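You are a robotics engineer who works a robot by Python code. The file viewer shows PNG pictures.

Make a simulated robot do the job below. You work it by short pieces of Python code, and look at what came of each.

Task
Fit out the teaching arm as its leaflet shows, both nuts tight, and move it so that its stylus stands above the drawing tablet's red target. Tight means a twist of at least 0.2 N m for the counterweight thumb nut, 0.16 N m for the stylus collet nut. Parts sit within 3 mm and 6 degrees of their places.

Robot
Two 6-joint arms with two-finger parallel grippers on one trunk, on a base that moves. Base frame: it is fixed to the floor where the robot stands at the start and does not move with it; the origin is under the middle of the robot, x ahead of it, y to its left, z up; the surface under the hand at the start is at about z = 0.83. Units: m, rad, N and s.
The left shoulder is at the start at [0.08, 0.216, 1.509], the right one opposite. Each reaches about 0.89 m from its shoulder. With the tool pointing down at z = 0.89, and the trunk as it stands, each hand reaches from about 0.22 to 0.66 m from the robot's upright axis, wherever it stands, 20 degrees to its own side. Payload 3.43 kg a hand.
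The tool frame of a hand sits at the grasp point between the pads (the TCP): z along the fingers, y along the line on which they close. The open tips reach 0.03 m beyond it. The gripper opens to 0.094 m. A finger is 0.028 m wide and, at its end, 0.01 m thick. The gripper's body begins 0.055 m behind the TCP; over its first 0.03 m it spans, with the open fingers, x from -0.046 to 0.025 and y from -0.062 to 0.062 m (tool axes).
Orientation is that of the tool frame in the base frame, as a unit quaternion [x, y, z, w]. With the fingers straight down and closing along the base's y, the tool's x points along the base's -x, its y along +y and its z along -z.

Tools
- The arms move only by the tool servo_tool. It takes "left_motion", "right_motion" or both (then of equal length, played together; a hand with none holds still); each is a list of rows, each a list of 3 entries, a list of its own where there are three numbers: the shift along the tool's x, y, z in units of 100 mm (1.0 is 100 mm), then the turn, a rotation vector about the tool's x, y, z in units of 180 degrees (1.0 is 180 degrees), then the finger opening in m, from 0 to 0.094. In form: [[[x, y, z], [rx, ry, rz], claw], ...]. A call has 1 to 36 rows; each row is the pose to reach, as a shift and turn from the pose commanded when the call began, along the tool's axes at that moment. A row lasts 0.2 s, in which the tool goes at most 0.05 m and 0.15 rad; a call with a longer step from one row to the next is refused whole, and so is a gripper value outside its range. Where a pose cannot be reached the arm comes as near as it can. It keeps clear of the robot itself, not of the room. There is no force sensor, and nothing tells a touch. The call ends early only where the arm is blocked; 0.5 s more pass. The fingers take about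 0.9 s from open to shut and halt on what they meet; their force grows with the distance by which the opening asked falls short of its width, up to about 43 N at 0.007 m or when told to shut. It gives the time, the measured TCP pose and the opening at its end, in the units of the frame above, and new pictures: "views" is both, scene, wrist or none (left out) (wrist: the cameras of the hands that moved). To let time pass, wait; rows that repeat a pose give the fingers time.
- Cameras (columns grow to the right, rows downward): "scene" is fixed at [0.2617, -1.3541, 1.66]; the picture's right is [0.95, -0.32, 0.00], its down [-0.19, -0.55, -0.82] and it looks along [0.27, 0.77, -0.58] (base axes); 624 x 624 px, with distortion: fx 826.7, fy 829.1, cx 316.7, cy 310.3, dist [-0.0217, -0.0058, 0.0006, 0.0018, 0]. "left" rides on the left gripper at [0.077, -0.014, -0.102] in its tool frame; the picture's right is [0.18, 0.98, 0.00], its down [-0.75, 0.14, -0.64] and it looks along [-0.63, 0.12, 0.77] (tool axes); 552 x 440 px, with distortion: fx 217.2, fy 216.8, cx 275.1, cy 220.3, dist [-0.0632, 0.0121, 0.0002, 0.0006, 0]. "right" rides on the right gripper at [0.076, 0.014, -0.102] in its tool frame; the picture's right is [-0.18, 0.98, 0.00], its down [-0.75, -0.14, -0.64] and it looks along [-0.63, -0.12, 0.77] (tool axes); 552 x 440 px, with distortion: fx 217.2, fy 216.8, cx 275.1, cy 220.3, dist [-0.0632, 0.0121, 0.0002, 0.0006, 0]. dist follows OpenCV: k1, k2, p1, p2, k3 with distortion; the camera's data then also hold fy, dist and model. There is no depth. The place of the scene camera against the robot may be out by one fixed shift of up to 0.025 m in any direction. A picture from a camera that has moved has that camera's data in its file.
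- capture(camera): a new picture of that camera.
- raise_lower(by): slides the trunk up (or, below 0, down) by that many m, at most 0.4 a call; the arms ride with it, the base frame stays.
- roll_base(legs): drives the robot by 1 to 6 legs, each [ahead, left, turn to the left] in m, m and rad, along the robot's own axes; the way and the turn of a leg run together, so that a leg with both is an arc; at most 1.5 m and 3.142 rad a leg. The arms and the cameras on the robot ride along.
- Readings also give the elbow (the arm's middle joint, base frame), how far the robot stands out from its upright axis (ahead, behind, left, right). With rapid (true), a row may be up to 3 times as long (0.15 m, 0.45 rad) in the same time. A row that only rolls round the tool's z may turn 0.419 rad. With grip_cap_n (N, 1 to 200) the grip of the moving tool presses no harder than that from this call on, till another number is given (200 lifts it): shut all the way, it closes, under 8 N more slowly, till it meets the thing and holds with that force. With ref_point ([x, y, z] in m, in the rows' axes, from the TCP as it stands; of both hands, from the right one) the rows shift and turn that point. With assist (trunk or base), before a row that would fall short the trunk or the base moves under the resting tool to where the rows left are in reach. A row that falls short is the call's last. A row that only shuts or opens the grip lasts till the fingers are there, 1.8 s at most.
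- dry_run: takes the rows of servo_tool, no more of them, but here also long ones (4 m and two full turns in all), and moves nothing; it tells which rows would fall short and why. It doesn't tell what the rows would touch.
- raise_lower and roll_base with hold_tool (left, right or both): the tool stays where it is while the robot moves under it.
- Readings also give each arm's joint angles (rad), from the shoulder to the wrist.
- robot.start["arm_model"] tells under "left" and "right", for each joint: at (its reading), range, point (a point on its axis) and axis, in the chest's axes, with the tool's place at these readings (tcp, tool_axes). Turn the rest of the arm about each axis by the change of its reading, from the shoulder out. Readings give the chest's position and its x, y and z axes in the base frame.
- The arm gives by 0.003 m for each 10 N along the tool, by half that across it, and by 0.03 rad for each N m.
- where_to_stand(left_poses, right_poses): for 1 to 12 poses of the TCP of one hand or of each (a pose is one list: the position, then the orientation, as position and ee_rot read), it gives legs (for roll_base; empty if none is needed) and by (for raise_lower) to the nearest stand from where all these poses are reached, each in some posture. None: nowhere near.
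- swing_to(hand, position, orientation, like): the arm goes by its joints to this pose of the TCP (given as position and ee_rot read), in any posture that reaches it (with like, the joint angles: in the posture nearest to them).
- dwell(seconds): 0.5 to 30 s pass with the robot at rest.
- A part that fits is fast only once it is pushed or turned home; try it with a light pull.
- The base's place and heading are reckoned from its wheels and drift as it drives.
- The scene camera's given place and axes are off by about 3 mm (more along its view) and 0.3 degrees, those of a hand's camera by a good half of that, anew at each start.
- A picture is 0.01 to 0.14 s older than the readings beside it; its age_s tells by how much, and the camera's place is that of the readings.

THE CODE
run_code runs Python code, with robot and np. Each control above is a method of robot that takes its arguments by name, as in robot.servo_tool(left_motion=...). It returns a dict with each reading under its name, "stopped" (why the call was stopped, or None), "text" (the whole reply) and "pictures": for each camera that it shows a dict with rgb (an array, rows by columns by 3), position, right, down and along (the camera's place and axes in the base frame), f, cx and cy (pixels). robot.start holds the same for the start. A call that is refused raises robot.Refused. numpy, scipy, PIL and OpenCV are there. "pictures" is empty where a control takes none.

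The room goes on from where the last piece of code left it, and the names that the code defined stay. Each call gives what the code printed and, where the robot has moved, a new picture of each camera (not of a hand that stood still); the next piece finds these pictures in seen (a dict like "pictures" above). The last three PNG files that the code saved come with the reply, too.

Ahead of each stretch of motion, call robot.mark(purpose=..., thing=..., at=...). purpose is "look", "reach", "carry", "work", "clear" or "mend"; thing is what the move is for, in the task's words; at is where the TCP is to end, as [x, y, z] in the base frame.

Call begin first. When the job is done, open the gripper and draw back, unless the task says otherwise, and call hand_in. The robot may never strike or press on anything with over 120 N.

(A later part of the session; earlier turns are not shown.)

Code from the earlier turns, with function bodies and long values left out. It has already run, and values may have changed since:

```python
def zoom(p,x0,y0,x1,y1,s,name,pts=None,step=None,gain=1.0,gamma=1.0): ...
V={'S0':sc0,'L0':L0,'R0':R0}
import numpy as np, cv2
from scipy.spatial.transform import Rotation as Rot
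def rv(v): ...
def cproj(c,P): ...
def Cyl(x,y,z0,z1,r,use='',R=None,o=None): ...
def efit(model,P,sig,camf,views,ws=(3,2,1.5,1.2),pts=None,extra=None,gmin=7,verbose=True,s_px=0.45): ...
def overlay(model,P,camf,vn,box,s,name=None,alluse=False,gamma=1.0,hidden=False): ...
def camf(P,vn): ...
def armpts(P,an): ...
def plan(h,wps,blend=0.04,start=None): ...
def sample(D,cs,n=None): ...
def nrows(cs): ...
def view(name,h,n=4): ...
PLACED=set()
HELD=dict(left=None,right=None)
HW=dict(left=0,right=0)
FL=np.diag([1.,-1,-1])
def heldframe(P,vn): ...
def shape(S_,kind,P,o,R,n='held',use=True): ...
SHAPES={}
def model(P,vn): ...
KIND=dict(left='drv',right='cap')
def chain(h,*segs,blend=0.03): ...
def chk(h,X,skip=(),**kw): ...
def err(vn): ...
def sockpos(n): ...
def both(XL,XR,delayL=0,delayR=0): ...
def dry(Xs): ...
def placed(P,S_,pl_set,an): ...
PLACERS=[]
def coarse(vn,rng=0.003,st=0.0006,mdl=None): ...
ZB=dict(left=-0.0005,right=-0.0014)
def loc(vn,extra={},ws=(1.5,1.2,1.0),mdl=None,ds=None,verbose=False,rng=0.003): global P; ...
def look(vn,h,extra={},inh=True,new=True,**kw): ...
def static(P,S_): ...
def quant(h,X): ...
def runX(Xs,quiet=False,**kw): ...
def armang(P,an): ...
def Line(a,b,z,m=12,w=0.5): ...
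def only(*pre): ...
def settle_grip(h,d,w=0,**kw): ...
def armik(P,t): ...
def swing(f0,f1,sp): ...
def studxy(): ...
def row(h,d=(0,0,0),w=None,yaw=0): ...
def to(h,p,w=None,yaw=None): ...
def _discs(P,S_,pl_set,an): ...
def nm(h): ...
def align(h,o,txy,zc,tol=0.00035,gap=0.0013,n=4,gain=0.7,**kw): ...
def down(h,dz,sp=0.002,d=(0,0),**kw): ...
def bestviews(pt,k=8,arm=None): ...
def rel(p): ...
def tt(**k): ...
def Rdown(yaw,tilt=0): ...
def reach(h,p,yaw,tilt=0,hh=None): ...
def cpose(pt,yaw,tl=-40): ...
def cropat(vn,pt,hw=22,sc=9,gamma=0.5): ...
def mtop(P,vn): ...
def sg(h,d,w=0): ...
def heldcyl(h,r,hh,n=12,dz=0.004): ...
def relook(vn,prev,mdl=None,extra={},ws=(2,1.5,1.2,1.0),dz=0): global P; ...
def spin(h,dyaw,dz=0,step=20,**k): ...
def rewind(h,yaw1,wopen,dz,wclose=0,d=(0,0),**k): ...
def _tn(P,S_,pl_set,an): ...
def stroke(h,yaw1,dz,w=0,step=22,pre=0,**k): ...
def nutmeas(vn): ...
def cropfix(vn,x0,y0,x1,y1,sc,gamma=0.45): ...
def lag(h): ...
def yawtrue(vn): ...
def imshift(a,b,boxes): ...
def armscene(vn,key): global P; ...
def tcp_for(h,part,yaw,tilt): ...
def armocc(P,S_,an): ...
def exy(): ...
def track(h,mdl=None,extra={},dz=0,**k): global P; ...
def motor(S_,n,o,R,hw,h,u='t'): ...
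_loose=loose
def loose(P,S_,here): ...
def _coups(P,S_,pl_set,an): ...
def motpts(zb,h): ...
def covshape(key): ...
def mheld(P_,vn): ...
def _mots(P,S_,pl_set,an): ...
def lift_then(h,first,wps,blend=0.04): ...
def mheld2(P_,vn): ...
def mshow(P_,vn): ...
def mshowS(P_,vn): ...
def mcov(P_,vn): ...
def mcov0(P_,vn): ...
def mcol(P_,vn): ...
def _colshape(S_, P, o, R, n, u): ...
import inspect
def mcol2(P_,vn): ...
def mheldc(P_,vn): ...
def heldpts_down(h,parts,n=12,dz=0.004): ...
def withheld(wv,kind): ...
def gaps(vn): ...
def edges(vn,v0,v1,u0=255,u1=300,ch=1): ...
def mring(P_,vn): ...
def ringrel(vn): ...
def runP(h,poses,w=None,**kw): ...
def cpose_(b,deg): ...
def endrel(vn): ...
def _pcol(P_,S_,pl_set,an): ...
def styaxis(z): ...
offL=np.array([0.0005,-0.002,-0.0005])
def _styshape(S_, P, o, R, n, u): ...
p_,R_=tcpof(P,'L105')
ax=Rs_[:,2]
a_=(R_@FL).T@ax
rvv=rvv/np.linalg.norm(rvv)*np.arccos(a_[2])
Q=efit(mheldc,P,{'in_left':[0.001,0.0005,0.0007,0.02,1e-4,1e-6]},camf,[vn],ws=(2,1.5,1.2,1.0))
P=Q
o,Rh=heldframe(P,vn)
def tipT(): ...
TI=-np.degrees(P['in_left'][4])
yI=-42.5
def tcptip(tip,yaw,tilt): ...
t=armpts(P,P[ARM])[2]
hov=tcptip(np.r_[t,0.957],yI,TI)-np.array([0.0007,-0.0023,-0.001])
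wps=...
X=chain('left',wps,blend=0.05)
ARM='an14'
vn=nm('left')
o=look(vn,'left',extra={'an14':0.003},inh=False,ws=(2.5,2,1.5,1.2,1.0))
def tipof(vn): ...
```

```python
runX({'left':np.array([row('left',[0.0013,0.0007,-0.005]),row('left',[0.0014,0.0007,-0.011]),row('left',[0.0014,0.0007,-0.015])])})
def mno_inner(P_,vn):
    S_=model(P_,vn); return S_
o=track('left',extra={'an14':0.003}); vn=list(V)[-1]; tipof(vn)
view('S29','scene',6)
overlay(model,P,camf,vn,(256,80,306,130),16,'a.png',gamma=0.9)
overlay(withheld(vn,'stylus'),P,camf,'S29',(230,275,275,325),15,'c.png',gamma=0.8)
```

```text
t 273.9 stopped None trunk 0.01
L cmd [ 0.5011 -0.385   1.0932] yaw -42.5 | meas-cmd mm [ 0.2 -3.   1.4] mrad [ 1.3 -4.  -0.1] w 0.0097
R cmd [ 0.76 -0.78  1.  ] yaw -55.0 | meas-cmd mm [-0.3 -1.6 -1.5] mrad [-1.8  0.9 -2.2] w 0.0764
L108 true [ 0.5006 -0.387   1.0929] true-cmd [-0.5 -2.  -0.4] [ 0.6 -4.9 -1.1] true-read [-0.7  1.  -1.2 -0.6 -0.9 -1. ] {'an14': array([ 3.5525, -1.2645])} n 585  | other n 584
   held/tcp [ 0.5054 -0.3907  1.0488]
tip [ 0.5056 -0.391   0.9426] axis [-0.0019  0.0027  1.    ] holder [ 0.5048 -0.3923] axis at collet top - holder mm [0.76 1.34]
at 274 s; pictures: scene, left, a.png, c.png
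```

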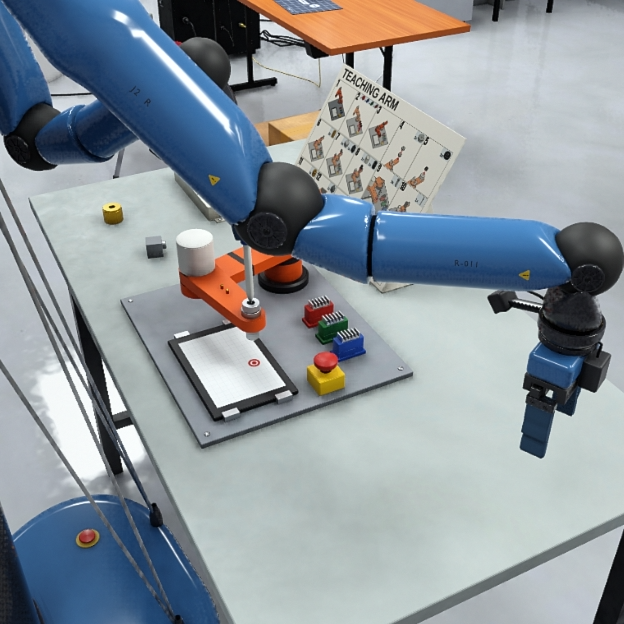

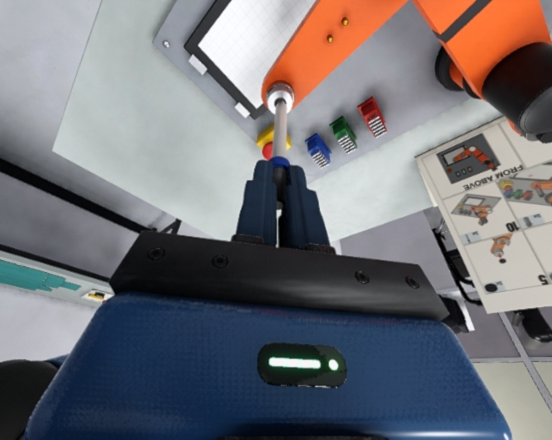

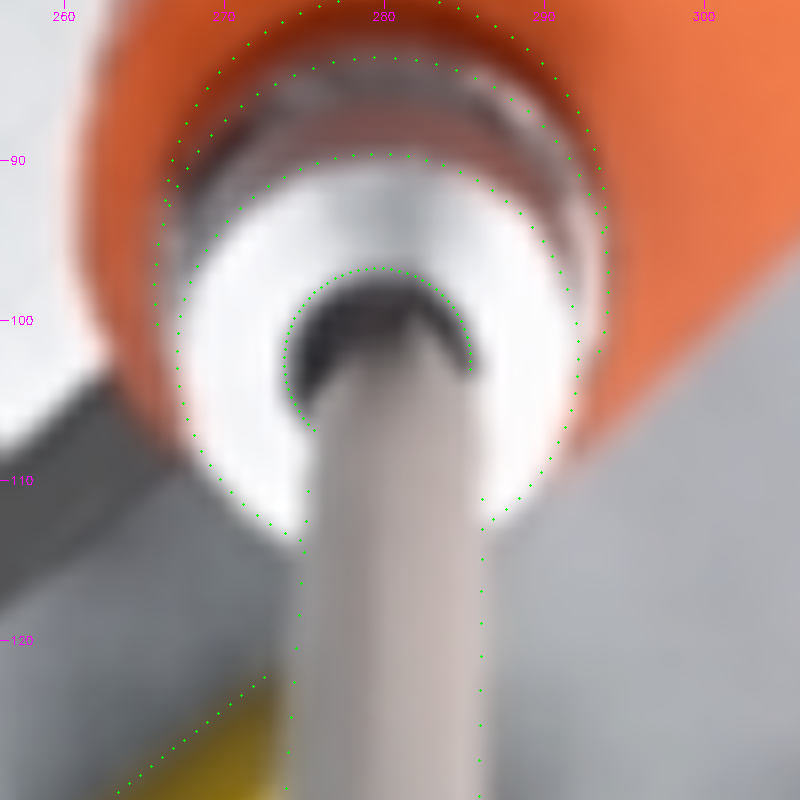

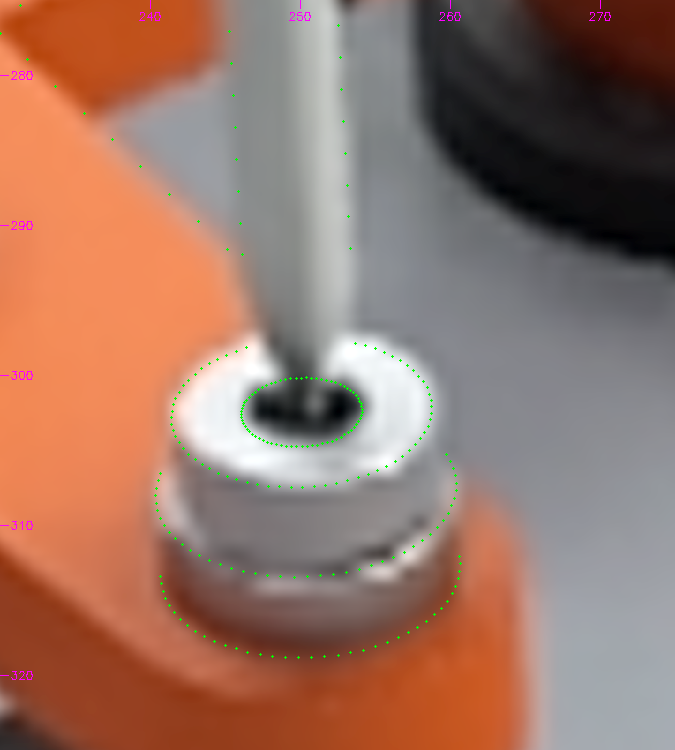

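```python
runX({'left':np.array([row('left',[-0.0003,-0.0006,-0.005]),row('left',[-0.0003,-0.0006,-0.010]),row('left',[-0.0003,-0.0006,-0.014])])})
o=track('left',extra={'an14':0.003}); vn=list(V)[-1]; tipof(vn)
view('S30','scene',6)
overlay(model,P,camf,vn,(256,85,306,135),16,'a.png',gamma=0.9)
overlay(withheld(vn,'stylus'),P,camf,'S30',(230,275,275,325),15,'c.png',gamma=0.8)
```

```text
t 274.7 stopped None trunk 0.01
L cmd [ 0.5008 -0.3856  1.0792] yaw -42.5 | meas-cmd mm [ 1.4 -3.4  2.9] mrad [-4.3 -1.9 -0.8] w 0.0097
R cmd [ 0.76 -0.78  1.  ] yaw -55.0 | meas-cmd mm [-1.1 -1.7 -1.1] mrad [-1.8  0.9 -2.2] w 0.0764
L109 true [ 0.5016 -0.3875  1.0791] true-cmd [ 0.8 -1.9 -0.1] [-5.2 -2.5 -1. ] true-read [-0.6  1.5 -2.5 -0.9 -0.6 -0.3] n 569 {'an14': array([ 3.5524, -1.2629])} | other n 557
   held/tcp [ 0.5063 -0.3915  1.0351]
tip [ 0.5062 -0.3924  0.9289] axis [0.0006 0.0085 1.    ] holder [ 0.5051 -0.3923] axis at collet top - holder mm [1.16 0.05]
at 275 s; pictures: scene, left, a.png, c.png
```

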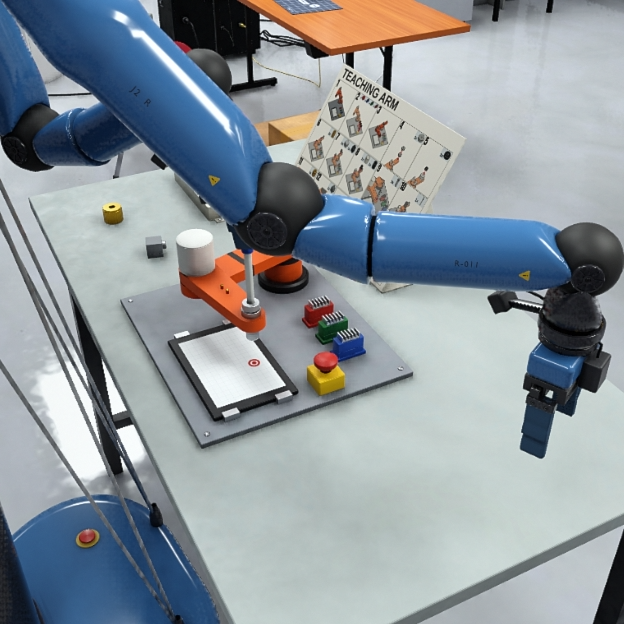

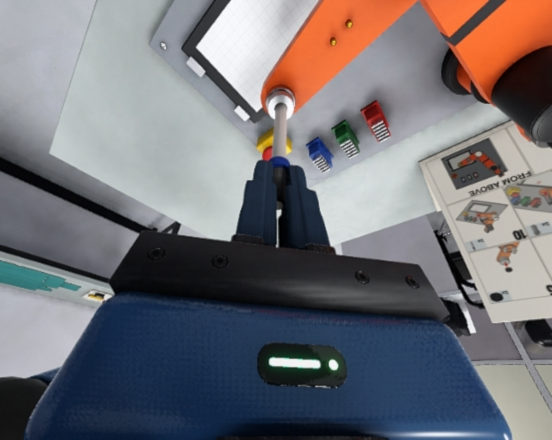

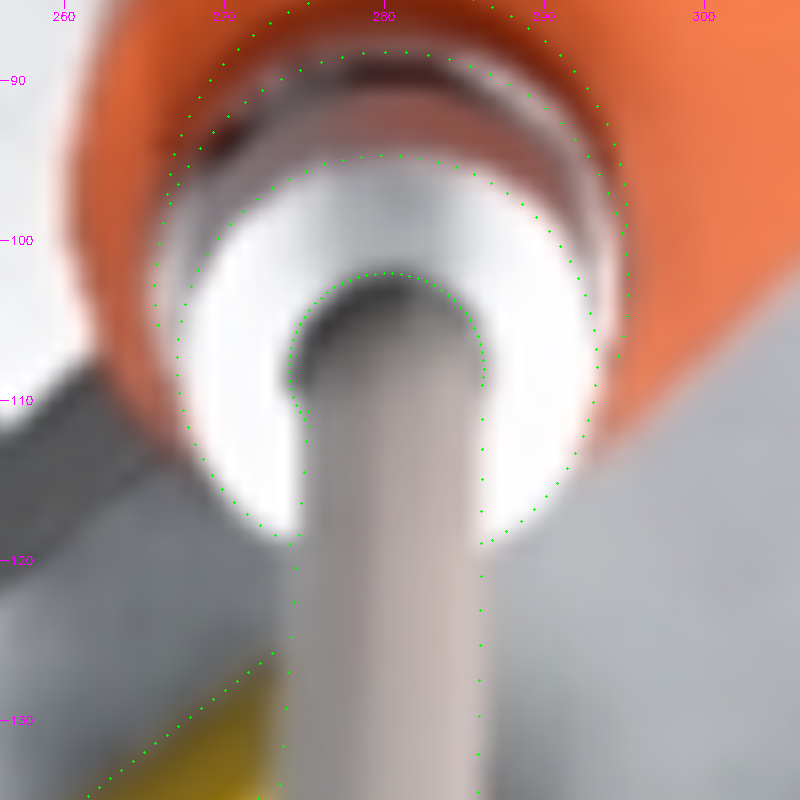

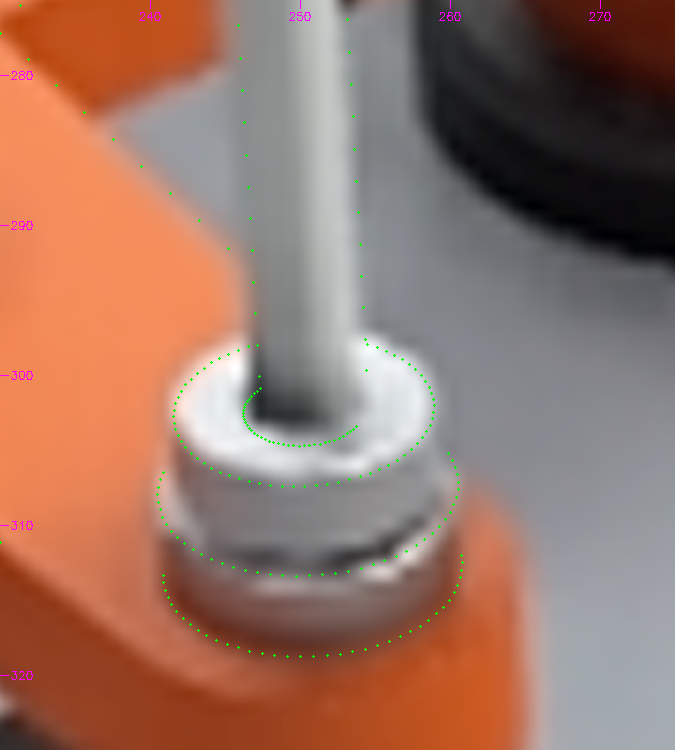

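```python
zs_=(0.010,0.026,0.044,0.061,0.074,0.081)
runX({'left':np.array([row('left',[-0.0006,0.0002,-z_]) for z_ in zs_])})
o=track('left',extra={'an14':0.003}); vn=list(V)[-1]; tipof(vn)
view('S31','scene',6)
overlay(model,P,camf,vn,(240,120,320,200),10,'a.png',gamma=0.9)
overlay(withheld(vn,'stylus'),P,camf,'S31',(220,275,290,380),9,'c.png',gamma=0.8)
```

```text
t 276.3 stopped None trunk 0.01
L cmd [ 0.5002 -0.3854  0.9982] yaw -42.5 | meas-cmd mm [ 0.6 -0.9 -0.3] mrad [ 0.1 -1.5 -0.4] w 0.0097
R cmd [ 0.76 -0.78  1.  ] yaw -55.0 | meas-cmd mm [-0.5 -2.5 -1.2] mrad [-1.8  0.9 -2.2] w 0.0764
L110 true [ 0.5006 -0.3858  0.9972] true-cmd [ 0.4 -0.4 -1. ] [ 5.3 -2.1 -1.2] true-read [-0.2  0.5 -0.2  5.2 -0.7 -0.8] n 382 {'an14': array([ 3.5342, -1.2657])} | other n 362
   held/tcp [ 0.5053 -0.3893  0.9532]
tip [ 0.5052 -0.3891  0.847 ] axis [ 0.0009 -0.002   1.    ] holder [ 0.5034 -0.3894] axis at collet top - holder mm [1.92 0.04]
at 276 s; pictures: scene, left, a.png, c.png
```

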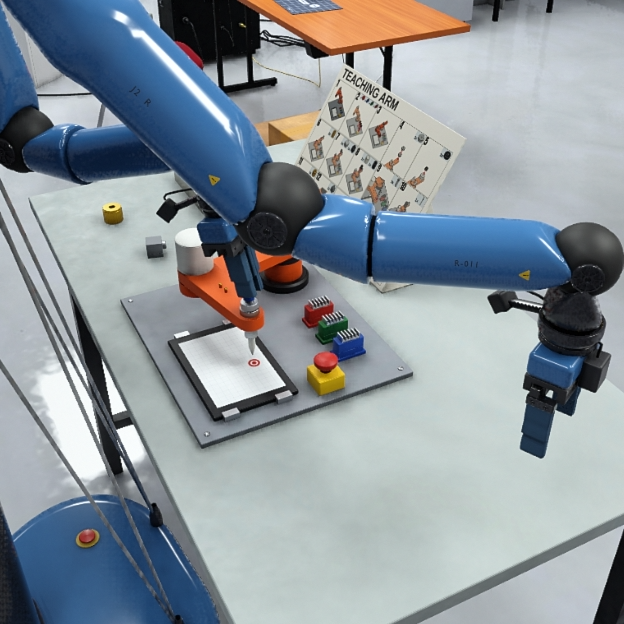

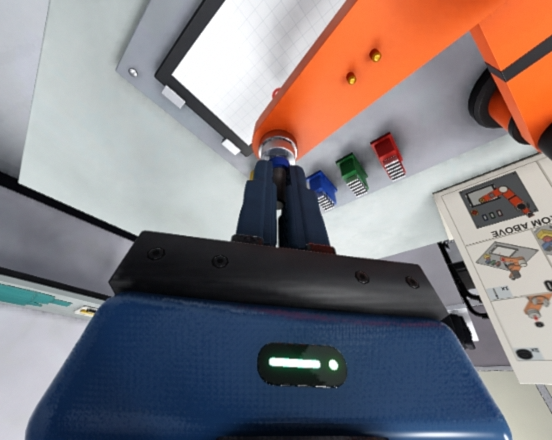

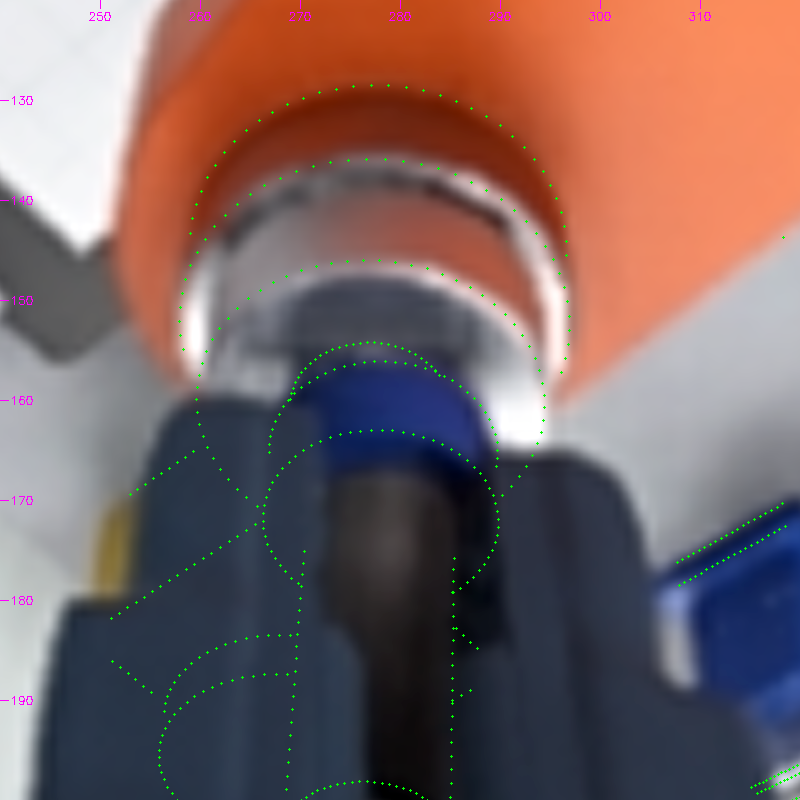

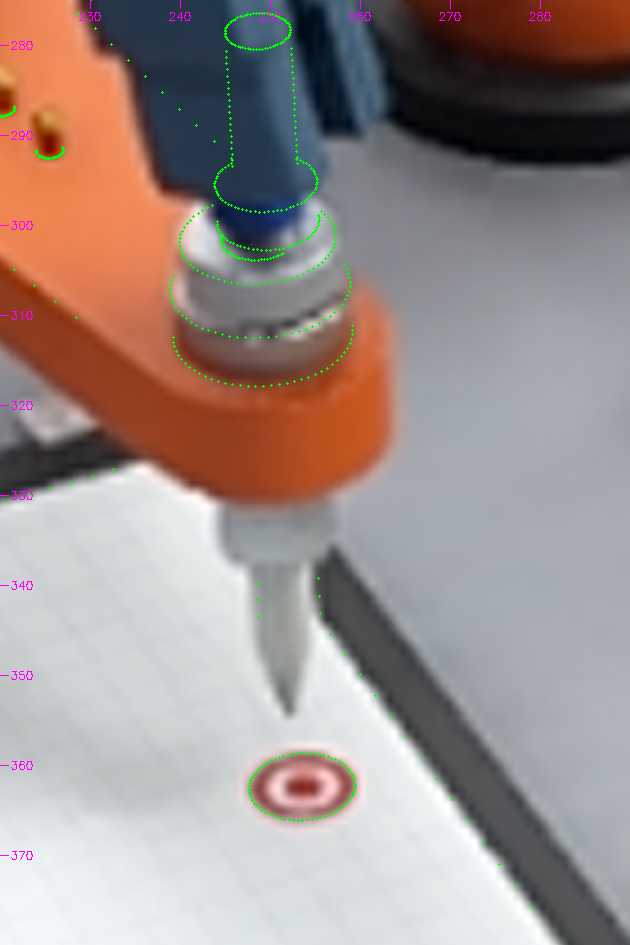

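```python
robot.mark(purpose='work',thing='stylus',at=[0.5002,-0.3859,0.992])
runX({'left':np.array([row('left',[0,-0.0003,-0.003]),row('left',[0,-0.0005,-0.005]),row('left',[0,-0.0005,-0.0065])])})
o=track('left',extra={'an14':0.005}); vn=list(V)[-1]; tipof(vn)
view('S32','scene',6)
overlay(model,P,camf,vn,(240,120,320,200),10,'a.png',gamma=0.9)
zoom(V['S32'],220,275,290,380,9,'c.png',step=10,gamma=0.8)
```

```text
t 277.1 stopped None trunk 0.01
L cmd [ 0.5002 -0.3859  0.9917] yaw -42.5 | meas-cmd mm [ 0.8 -0.8  2.5] mrad [ 0.4 -1.6 -2.3] w 0.0097
R cmd [ 0.76 -0.78  1.  ] yaw -55.0 | meas-cmd mm [-0.9 -2.7 -0.9] mrad [-1.8  0.9 -2.2] w 0.0764
L111 true [ 0.501  -0.3858  0.993 ] true-cmd [0.8 0.1 1.2] [ 0.3 -2.6 -3.4] true-read [ 0.   0.9 -0.7 -0.  -1.  -1.2] n 373 {'an14': array([ 3.5313, -1.2632])} | other n 370
   held/tcp [ 0.5057 -0.3895  0.9489]
tip [ 0.5056 -0.3899  0.8427] axis [0.0005 0.003  1.    ] holder [ 0.5036 -0.3888] axis at collet top - holder mm [ 2.14 -0.77]
at 277 s; pictures: scene, left, a.png, c.png
```

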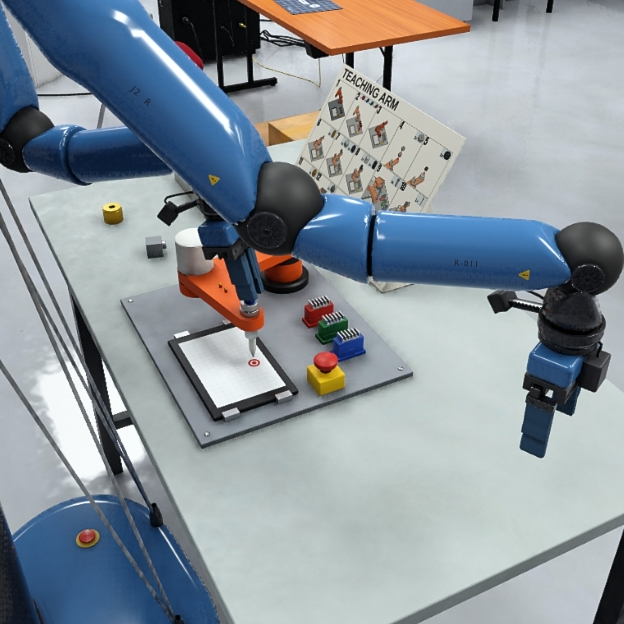

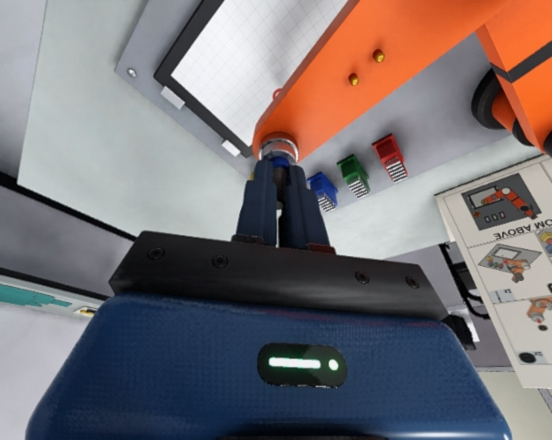

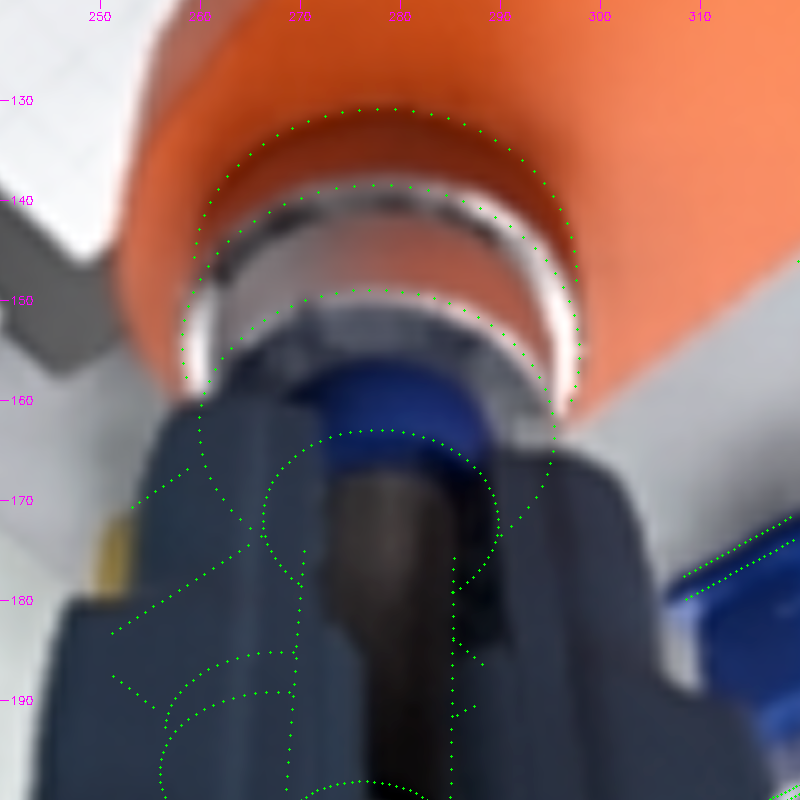

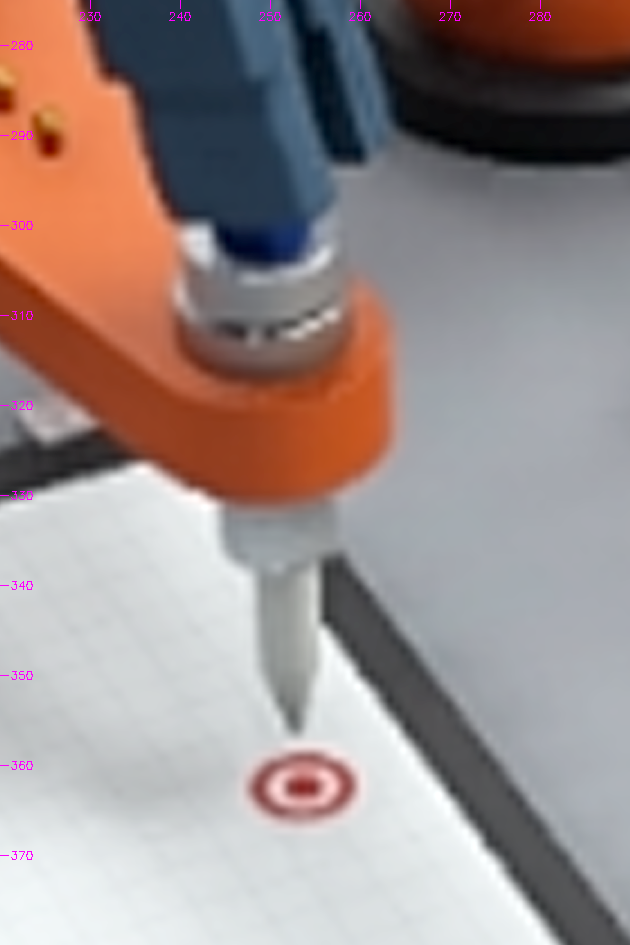

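```python
print(P['nut'],P['camb']); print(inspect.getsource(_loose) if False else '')
S_=model(P,'L111'); print({k:S_[k] for k in ('nut','camb')})
P['styp']=np.zeros(4)   # offset of the placed stylus (x,y at the collar) and its lean
def _psty(P_,S_,pl_set,an):
    if 'stylus' in pl_set:
        t_=armpts(P_,armang(P_,an))[2]; shape(S_,'stylus',P_,np.r_[t_+P_['styp'][:2],P_['zcol']],rv([P_['styp'][2],P_['styp'][3],0]),'psty'); S_['pcolh']['use']=''
PLACERS.append(_psty)
KIND['left']=None; HELD['left']=None; HW['left']=0; PLACED.add('stylus')
RI=Rdown(yI,TI); yN=105
gN=np.r_[P['nut'][:2],P['zt']+0.038]
hovN=gN+[0,0,0.04]-offL
A=np.array([row('left',[0,0,0.002]),row('left',[0,0,0.002],w=0.032)])
B=np.array([row('left',[-0.001,0.001,0.016],w=0.032),row('left',[-0.004,0.006,0.04],w=0.032)]); c0=dict(p=B[-1][:3].copy(),yaw=yI,w=0.032,tilt=TI)
D,cs=plan('left',[([0.487,-0.34,1.045],-32,0.036,0.04,11),([0.455,-0.2,1.035],5,0.045,0.048,6),([0.385,0.09,0.96],80,0.058,0.048,0),(hovN+[0,0,0.02],yN-3,0.06,0.035,0),(hovN,yN,0.06,0.02,0)],0.05,start=c0)
X=np.vstack([A,B,sample(D,cs,nrows(cs))]); print(X.round(3)); chk('left',X[2:]); dry({'left':X})
```

```text
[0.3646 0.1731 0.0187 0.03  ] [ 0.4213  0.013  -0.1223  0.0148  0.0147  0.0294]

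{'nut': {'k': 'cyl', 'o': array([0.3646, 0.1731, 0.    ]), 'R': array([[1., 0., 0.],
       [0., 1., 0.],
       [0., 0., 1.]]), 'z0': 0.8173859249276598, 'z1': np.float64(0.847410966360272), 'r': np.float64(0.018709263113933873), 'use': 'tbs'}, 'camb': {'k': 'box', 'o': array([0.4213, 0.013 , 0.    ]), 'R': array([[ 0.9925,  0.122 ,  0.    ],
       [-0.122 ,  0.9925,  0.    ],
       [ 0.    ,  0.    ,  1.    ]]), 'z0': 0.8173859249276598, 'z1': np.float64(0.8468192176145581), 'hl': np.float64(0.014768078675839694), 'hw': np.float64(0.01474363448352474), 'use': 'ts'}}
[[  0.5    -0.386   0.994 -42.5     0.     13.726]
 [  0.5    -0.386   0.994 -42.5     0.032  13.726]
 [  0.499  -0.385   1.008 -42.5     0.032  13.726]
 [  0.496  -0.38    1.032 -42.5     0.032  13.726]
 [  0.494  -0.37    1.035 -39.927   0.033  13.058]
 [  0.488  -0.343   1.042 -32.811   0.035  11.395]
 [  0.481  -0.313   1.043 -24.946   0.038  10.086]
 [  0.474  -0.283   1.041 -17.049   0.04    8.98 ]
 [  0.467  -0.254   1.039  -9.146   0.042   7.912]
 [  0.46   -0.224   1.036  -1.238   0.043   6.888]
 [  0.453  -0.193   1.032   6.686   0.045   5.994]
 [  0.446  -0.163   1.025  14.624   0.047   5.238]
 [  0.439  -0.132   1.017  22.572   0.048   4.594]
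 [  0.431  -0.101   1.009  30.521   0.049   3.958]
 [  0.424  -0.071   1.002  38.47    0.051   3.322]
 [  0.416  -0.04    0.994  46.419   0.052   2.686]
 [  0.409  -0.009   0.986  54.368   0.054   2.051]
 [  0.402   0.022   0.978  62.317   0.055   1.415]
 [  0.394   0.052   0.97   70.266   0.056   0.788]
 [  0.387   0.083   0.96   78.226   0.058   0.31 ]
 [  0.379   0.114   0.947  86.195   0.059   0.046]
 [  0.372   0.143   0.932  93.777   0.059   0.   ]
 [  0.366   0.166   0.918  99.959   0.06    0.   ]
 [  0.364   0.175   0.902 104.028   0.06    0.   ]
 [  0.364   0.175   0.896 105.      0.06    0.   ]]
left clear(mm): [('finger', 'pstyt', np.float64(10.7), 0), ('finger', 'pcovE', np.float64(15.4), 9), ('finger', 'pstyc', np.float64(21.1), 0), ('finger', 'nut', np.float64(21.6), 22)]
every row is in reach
at 277 s; pictures: scene
```

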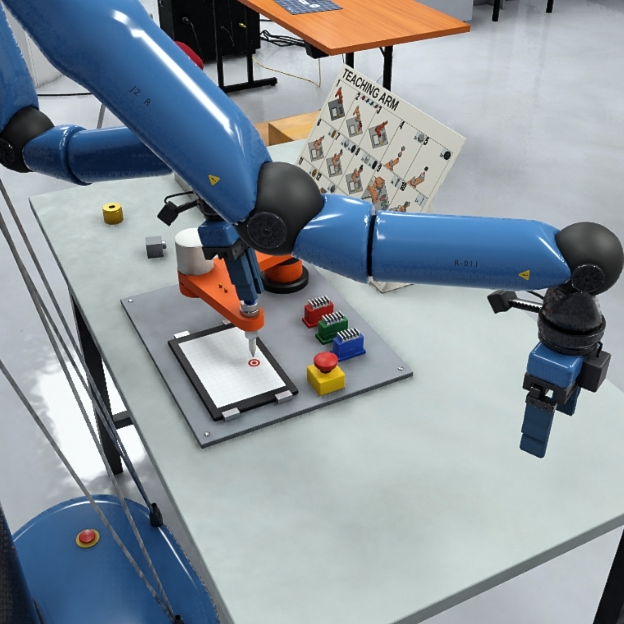

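```python
robot.mark(purpose='clear',thing='stylus',at=[float(v) for v in X[3,:3].round(4)])
runX({'left':X[:4]},quiet=True)
vA=nm('left'); view(vA,'left',6); V[vA]['held']=None
robot.mark(purpose='reach',thing='collet nut',at=[float(v) for v in gN.round(4)])
runX({'left':X[4:]})
view('S33','scene',8)
vn=nm('left'); look(vn,'left',ws=(2.5,2,1.5,1.2,1.0))
loc(vA,{'an14':0.003,'styp':[0.001,0.001,0.02,0.02]},ws=(2.5,2,1.5,1.2,1.0))
overlay(model,P,camf,vn,(226,110,336,220),8,'a.png',gamma=0.7)
overlay(model,P,camf,vA,(246,100,316,200),9,'b.png',gamma=0.8)
overlay(model,P,camf,'S33',(220,270,290,380),9,'c.png',gamma=0.8)
```

```text
t 283.1 stopped None trunk 0.01
L cmd [0.3641 0.1751 0.8959] yaw 105.0 | meas-cmd mm [ 2.  -1.6  0.7] mrad [-1.6  1.2 -0.8] w 0.0597
R cmd [ 0.76 -0.78  1.  ] yaw -55.0 | meas-cmd mm [-0.5 -2.5 -1.1] mrad [-1.8  0.9 -2.2] w 0.0764
L113 true [0.366  0.174  0.8961] true-cmd [ 2.  -1.2  0.2] [-1.   2.1 -0.8] true-read [-0.1  0.5  0.   0.6  0.9 -0. ] {} n 60
L112 true [ 0.4984 -0.3801  1.0304] true-cmd [ 2.2 -0.2 -1.3] [ 0.6 -2.4 -2. ] true-read [-0.1  1.6 -1.1  0.2 -0.9  0.3] {'an14': array([ 3.5315, -1.262 ]), 'styp': array([ 0.0011, -0.0005,  0.0044,  0.0092])} n 514
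at 283 s; pictures: scene, left, a.png, b.png, c.png
```

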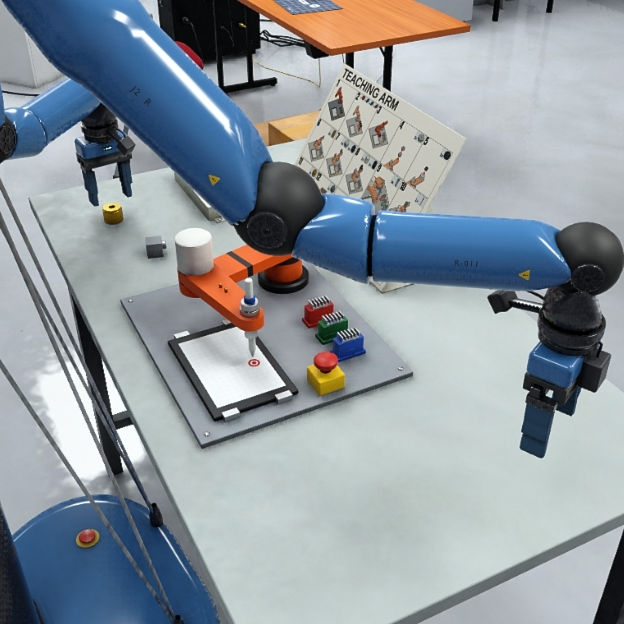

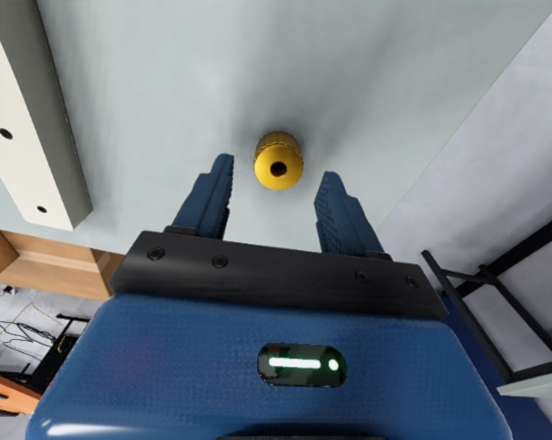

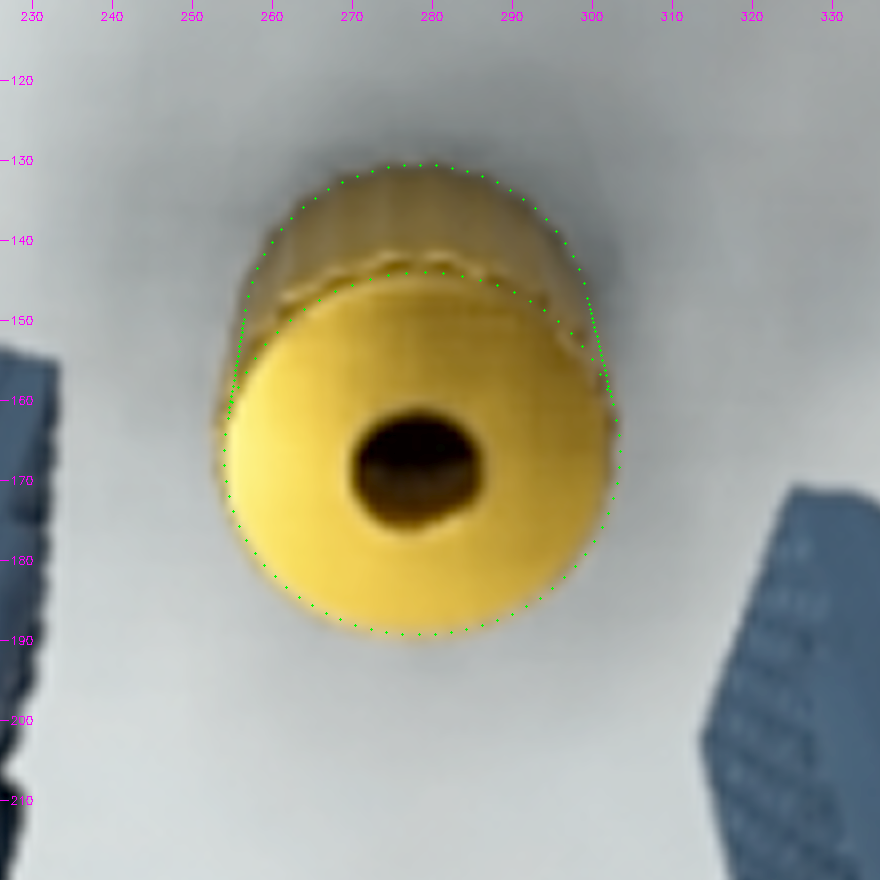

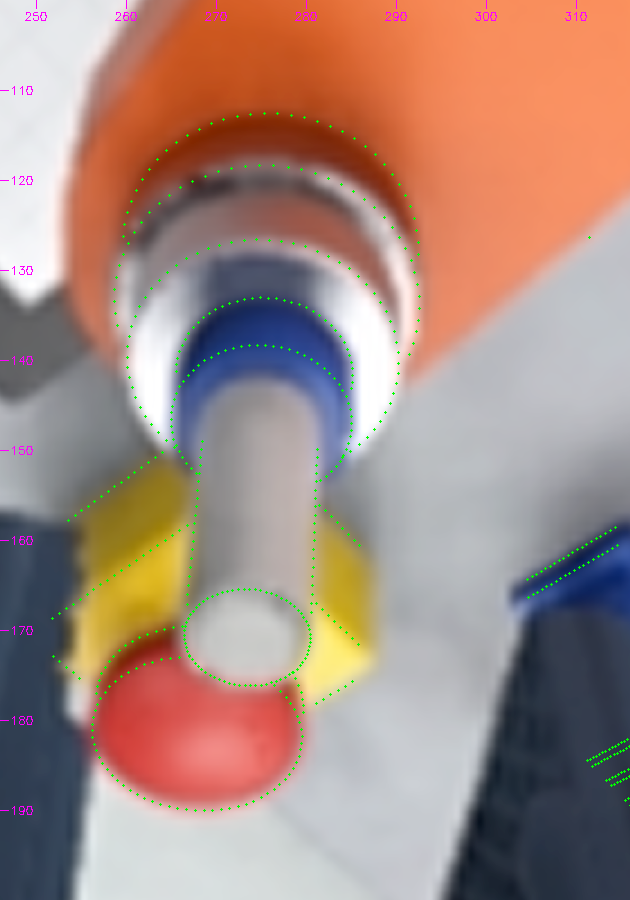

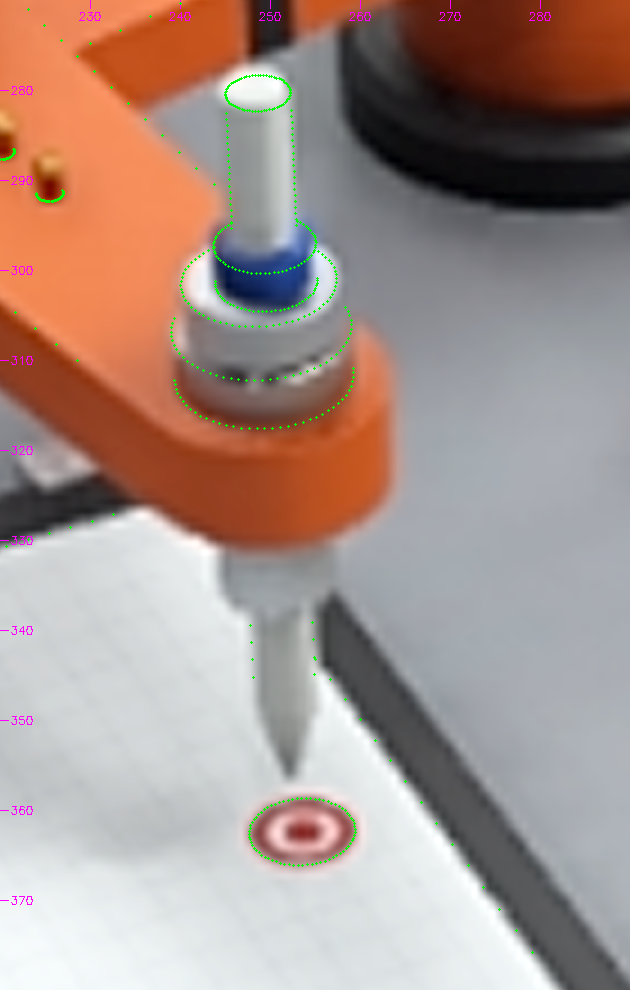

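```python
P['nutd']=np.array([0.0189,0.026,0.0182,0.031,0.0063,0.0312])
def _nutshape(S_,P,o,R,n,u):  # o: centre of the underside
    r1,h1,r2,h2,rh,h3=P['nutd']
    S_[n]=dict(Cyl(0,0,0,h1,r1,u('bs'),R,o),halo=0.001); S_[n+'c']=Cyl(0,0,h1,h2,r2,u('t'),R,o); S_[n+'h']=dict(Cyl(0,0,h3-1e-4,h3,rh,u('t'),R,o),n=20)
SHAPES['nut']=_nutshape
def mnut(P_,vn):
    S_={}; shape(S_,'nut',P_,np.r_[P_['nut'][:2],P_['zt']],np.eye(3),'nut'); return S_
bestviews(np.r_[P['nut'][:2],0.84],k=14)
zoom(V['L84'],375,180,440,245,12,'a.png',step=10,gamma=0.8)
```

```text
(np.float64(0.81), 'L113', [279.0, 164.0], [0.035, -0.067, 0.158])
(np.float64(1.35), 'L82', [429.0, 239.0], [0.232, -0.066, 0.168])
(np.float64(1.36), 'L71', [428.0, 302.0], [-0.113, -0.247, 0.118])
(np.float64(1.36), 'L83', [429.0, 239.0], [0.233, -0.066, 0.168])
(np.float64(1.37), 'L72', [428.0, 304.0], [-0.115, -0.249, 0.117])
(np.float64(1.43), 'L81', [417.0, 227.0], [0.234, -0.07, 0.192])
(np.float64(1.48), 'L84', [409.0, 215.0], [0.232, -0.068, 0.214])
(np.float64(1.51), 'L70', [406.0, 262.0], [-0.117, -0.252, 0.176])
(np.float64(1.57), 'L11', [293.0, 340.0], [0.033, -0.317, 0.119])
(np.float64(1.57), 'L12', [293.0, 340.0], [0.033, -0.317, 0.119])
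(np.float64(1.65), 'L10', [291.0, 312.0], [0.034, -0.318, 0.161])
(np.float64(2.1), 'S0', [112.0, 210.0], [-0.095, -1.538, 0.802])
(np.float64(2.1), 'S1', [112.0, 210.0], [-0.095, -1.538, 0.802])
(np.float64(2.1), 'S10', [112.0, 210.0], [-0.095, -1.538, 0.802])
at 283 s; pictures: a.png
```

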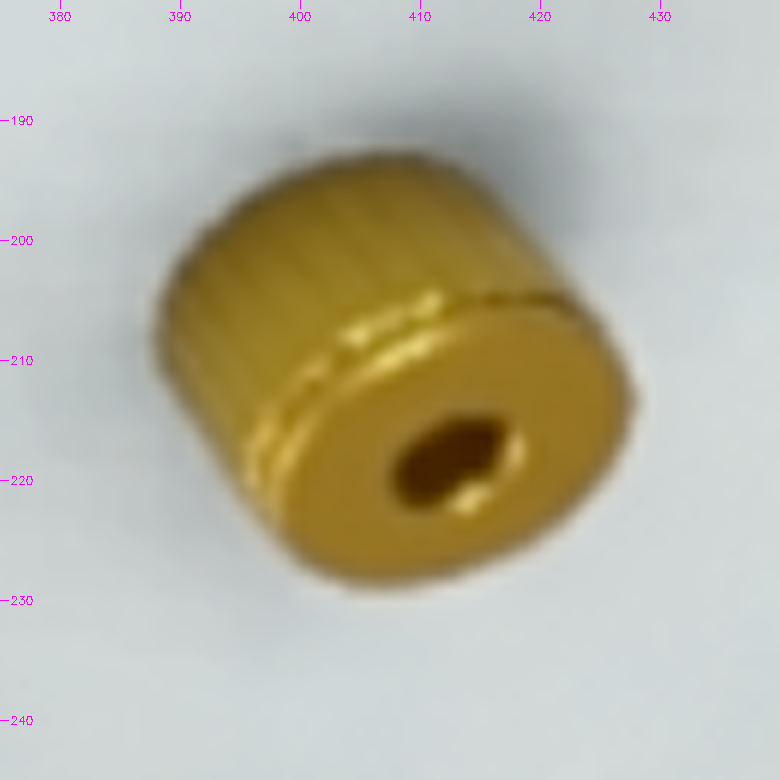

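```python
e_=err('L113'); tg=gN-(0.7*e_+0.3*offL); print(tg)
X=chain('left',[(tg,yN,0.048,0.014,0)],0.0); print(X.round(4)); chk('left',X[:-1])
runX({'left':X})
vn=nm('left'); view(vn,'left',6); V[vn]['held']=None
V[vn]['tcp']=(V[vn]['read']+[0,0,ZB['left']],Rot.from_quat(V[vn]['readq']).as_matrix()); P['d:'+vn]=np.zeros(6)
print(V[vn]['read'])
Q=efit(mnut,P,{'nutd':[0.001,1e-5,0.001,0.002,0.001,0.002],'d:L113':[0.002,0.002,0.0005,1e-5,1e-5,1e-5],'d:'+vn:[0.003,0.003,0.0005,1e-5,1e-5,1e-5]},camf,['L113',vn],ws=(3,2,1.5,1.0))
overlay(mnut,Q,camf,vn,(226,130,336,240),8,'a.png',gamma=0.7)
overlay(mnut,Q,camf,'L113',(226,110,336,220),8,'b.png',gamma=0.7)
```

```text
[0.363  0.1746 0.8554]
[[  0.364    0.1751   0.892  105.       0.0589   0.    ]
 [  0.3637   0.1749   0.8814 105.       0.0557   0.    ]
 [  0.3634   0.1748   0.8698 105.       0.0523   0.    ]
 [  0.3631   0.1746   0.8592 105.       0.0491   0.    ]
 [  0.363    0.1746   0.8554 105.       0.048    0.    ]
 [  0.363    0.1746   0.8554 105.       0.       0.    ]]
left clear(mm): [('finger', 'nut', np.float64(4.2), 4), ('finger', 'table', np.float64(8.0), 4), ('body', 'nut', np.float64(61.0), 4), ('body', 'table', np.float64(91.0), 4)]
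t 285.6 stopped None trunk 0.01
L cmd [0.363  0.1746 0.8554] yaw 105.0 | meas-cmd mm [-0.7 -1.9  1. ] mrad [-0.4  2.8 -0.8] w 0.0371
R cmd [ 0.76 -0.78  1.  ] yaw -55.0 | meas-cmd mm [-0.6 -2.7 -1.1] mrad [-1.8  0.9 -2.2] w 0.0764
[0.3623 0.1727 0.8564]
{'L113': (85, 0.21), 'L114': (56, 0.24)}
  nutd [0.0195 0.026  0.0186 0.0294 0.0064 0.0299] +- [0.13 0.01 0.08 0.34 0.06 0.35]
  d:L113 [-0.0002 -0.0001 -0.0002  0.0006  0.0009 -0.    ] +- [0.14 0.24 0.44 0.01 0.01 0.01]
  d:L114 [ 0.0021 -0.0004  0.0002  0.     -0.     -0.    ] +- [0.13 0.24 0.39 0.01 0.01 0.01]
at 286 s; pictures: scene, left, a.png, b.png
```

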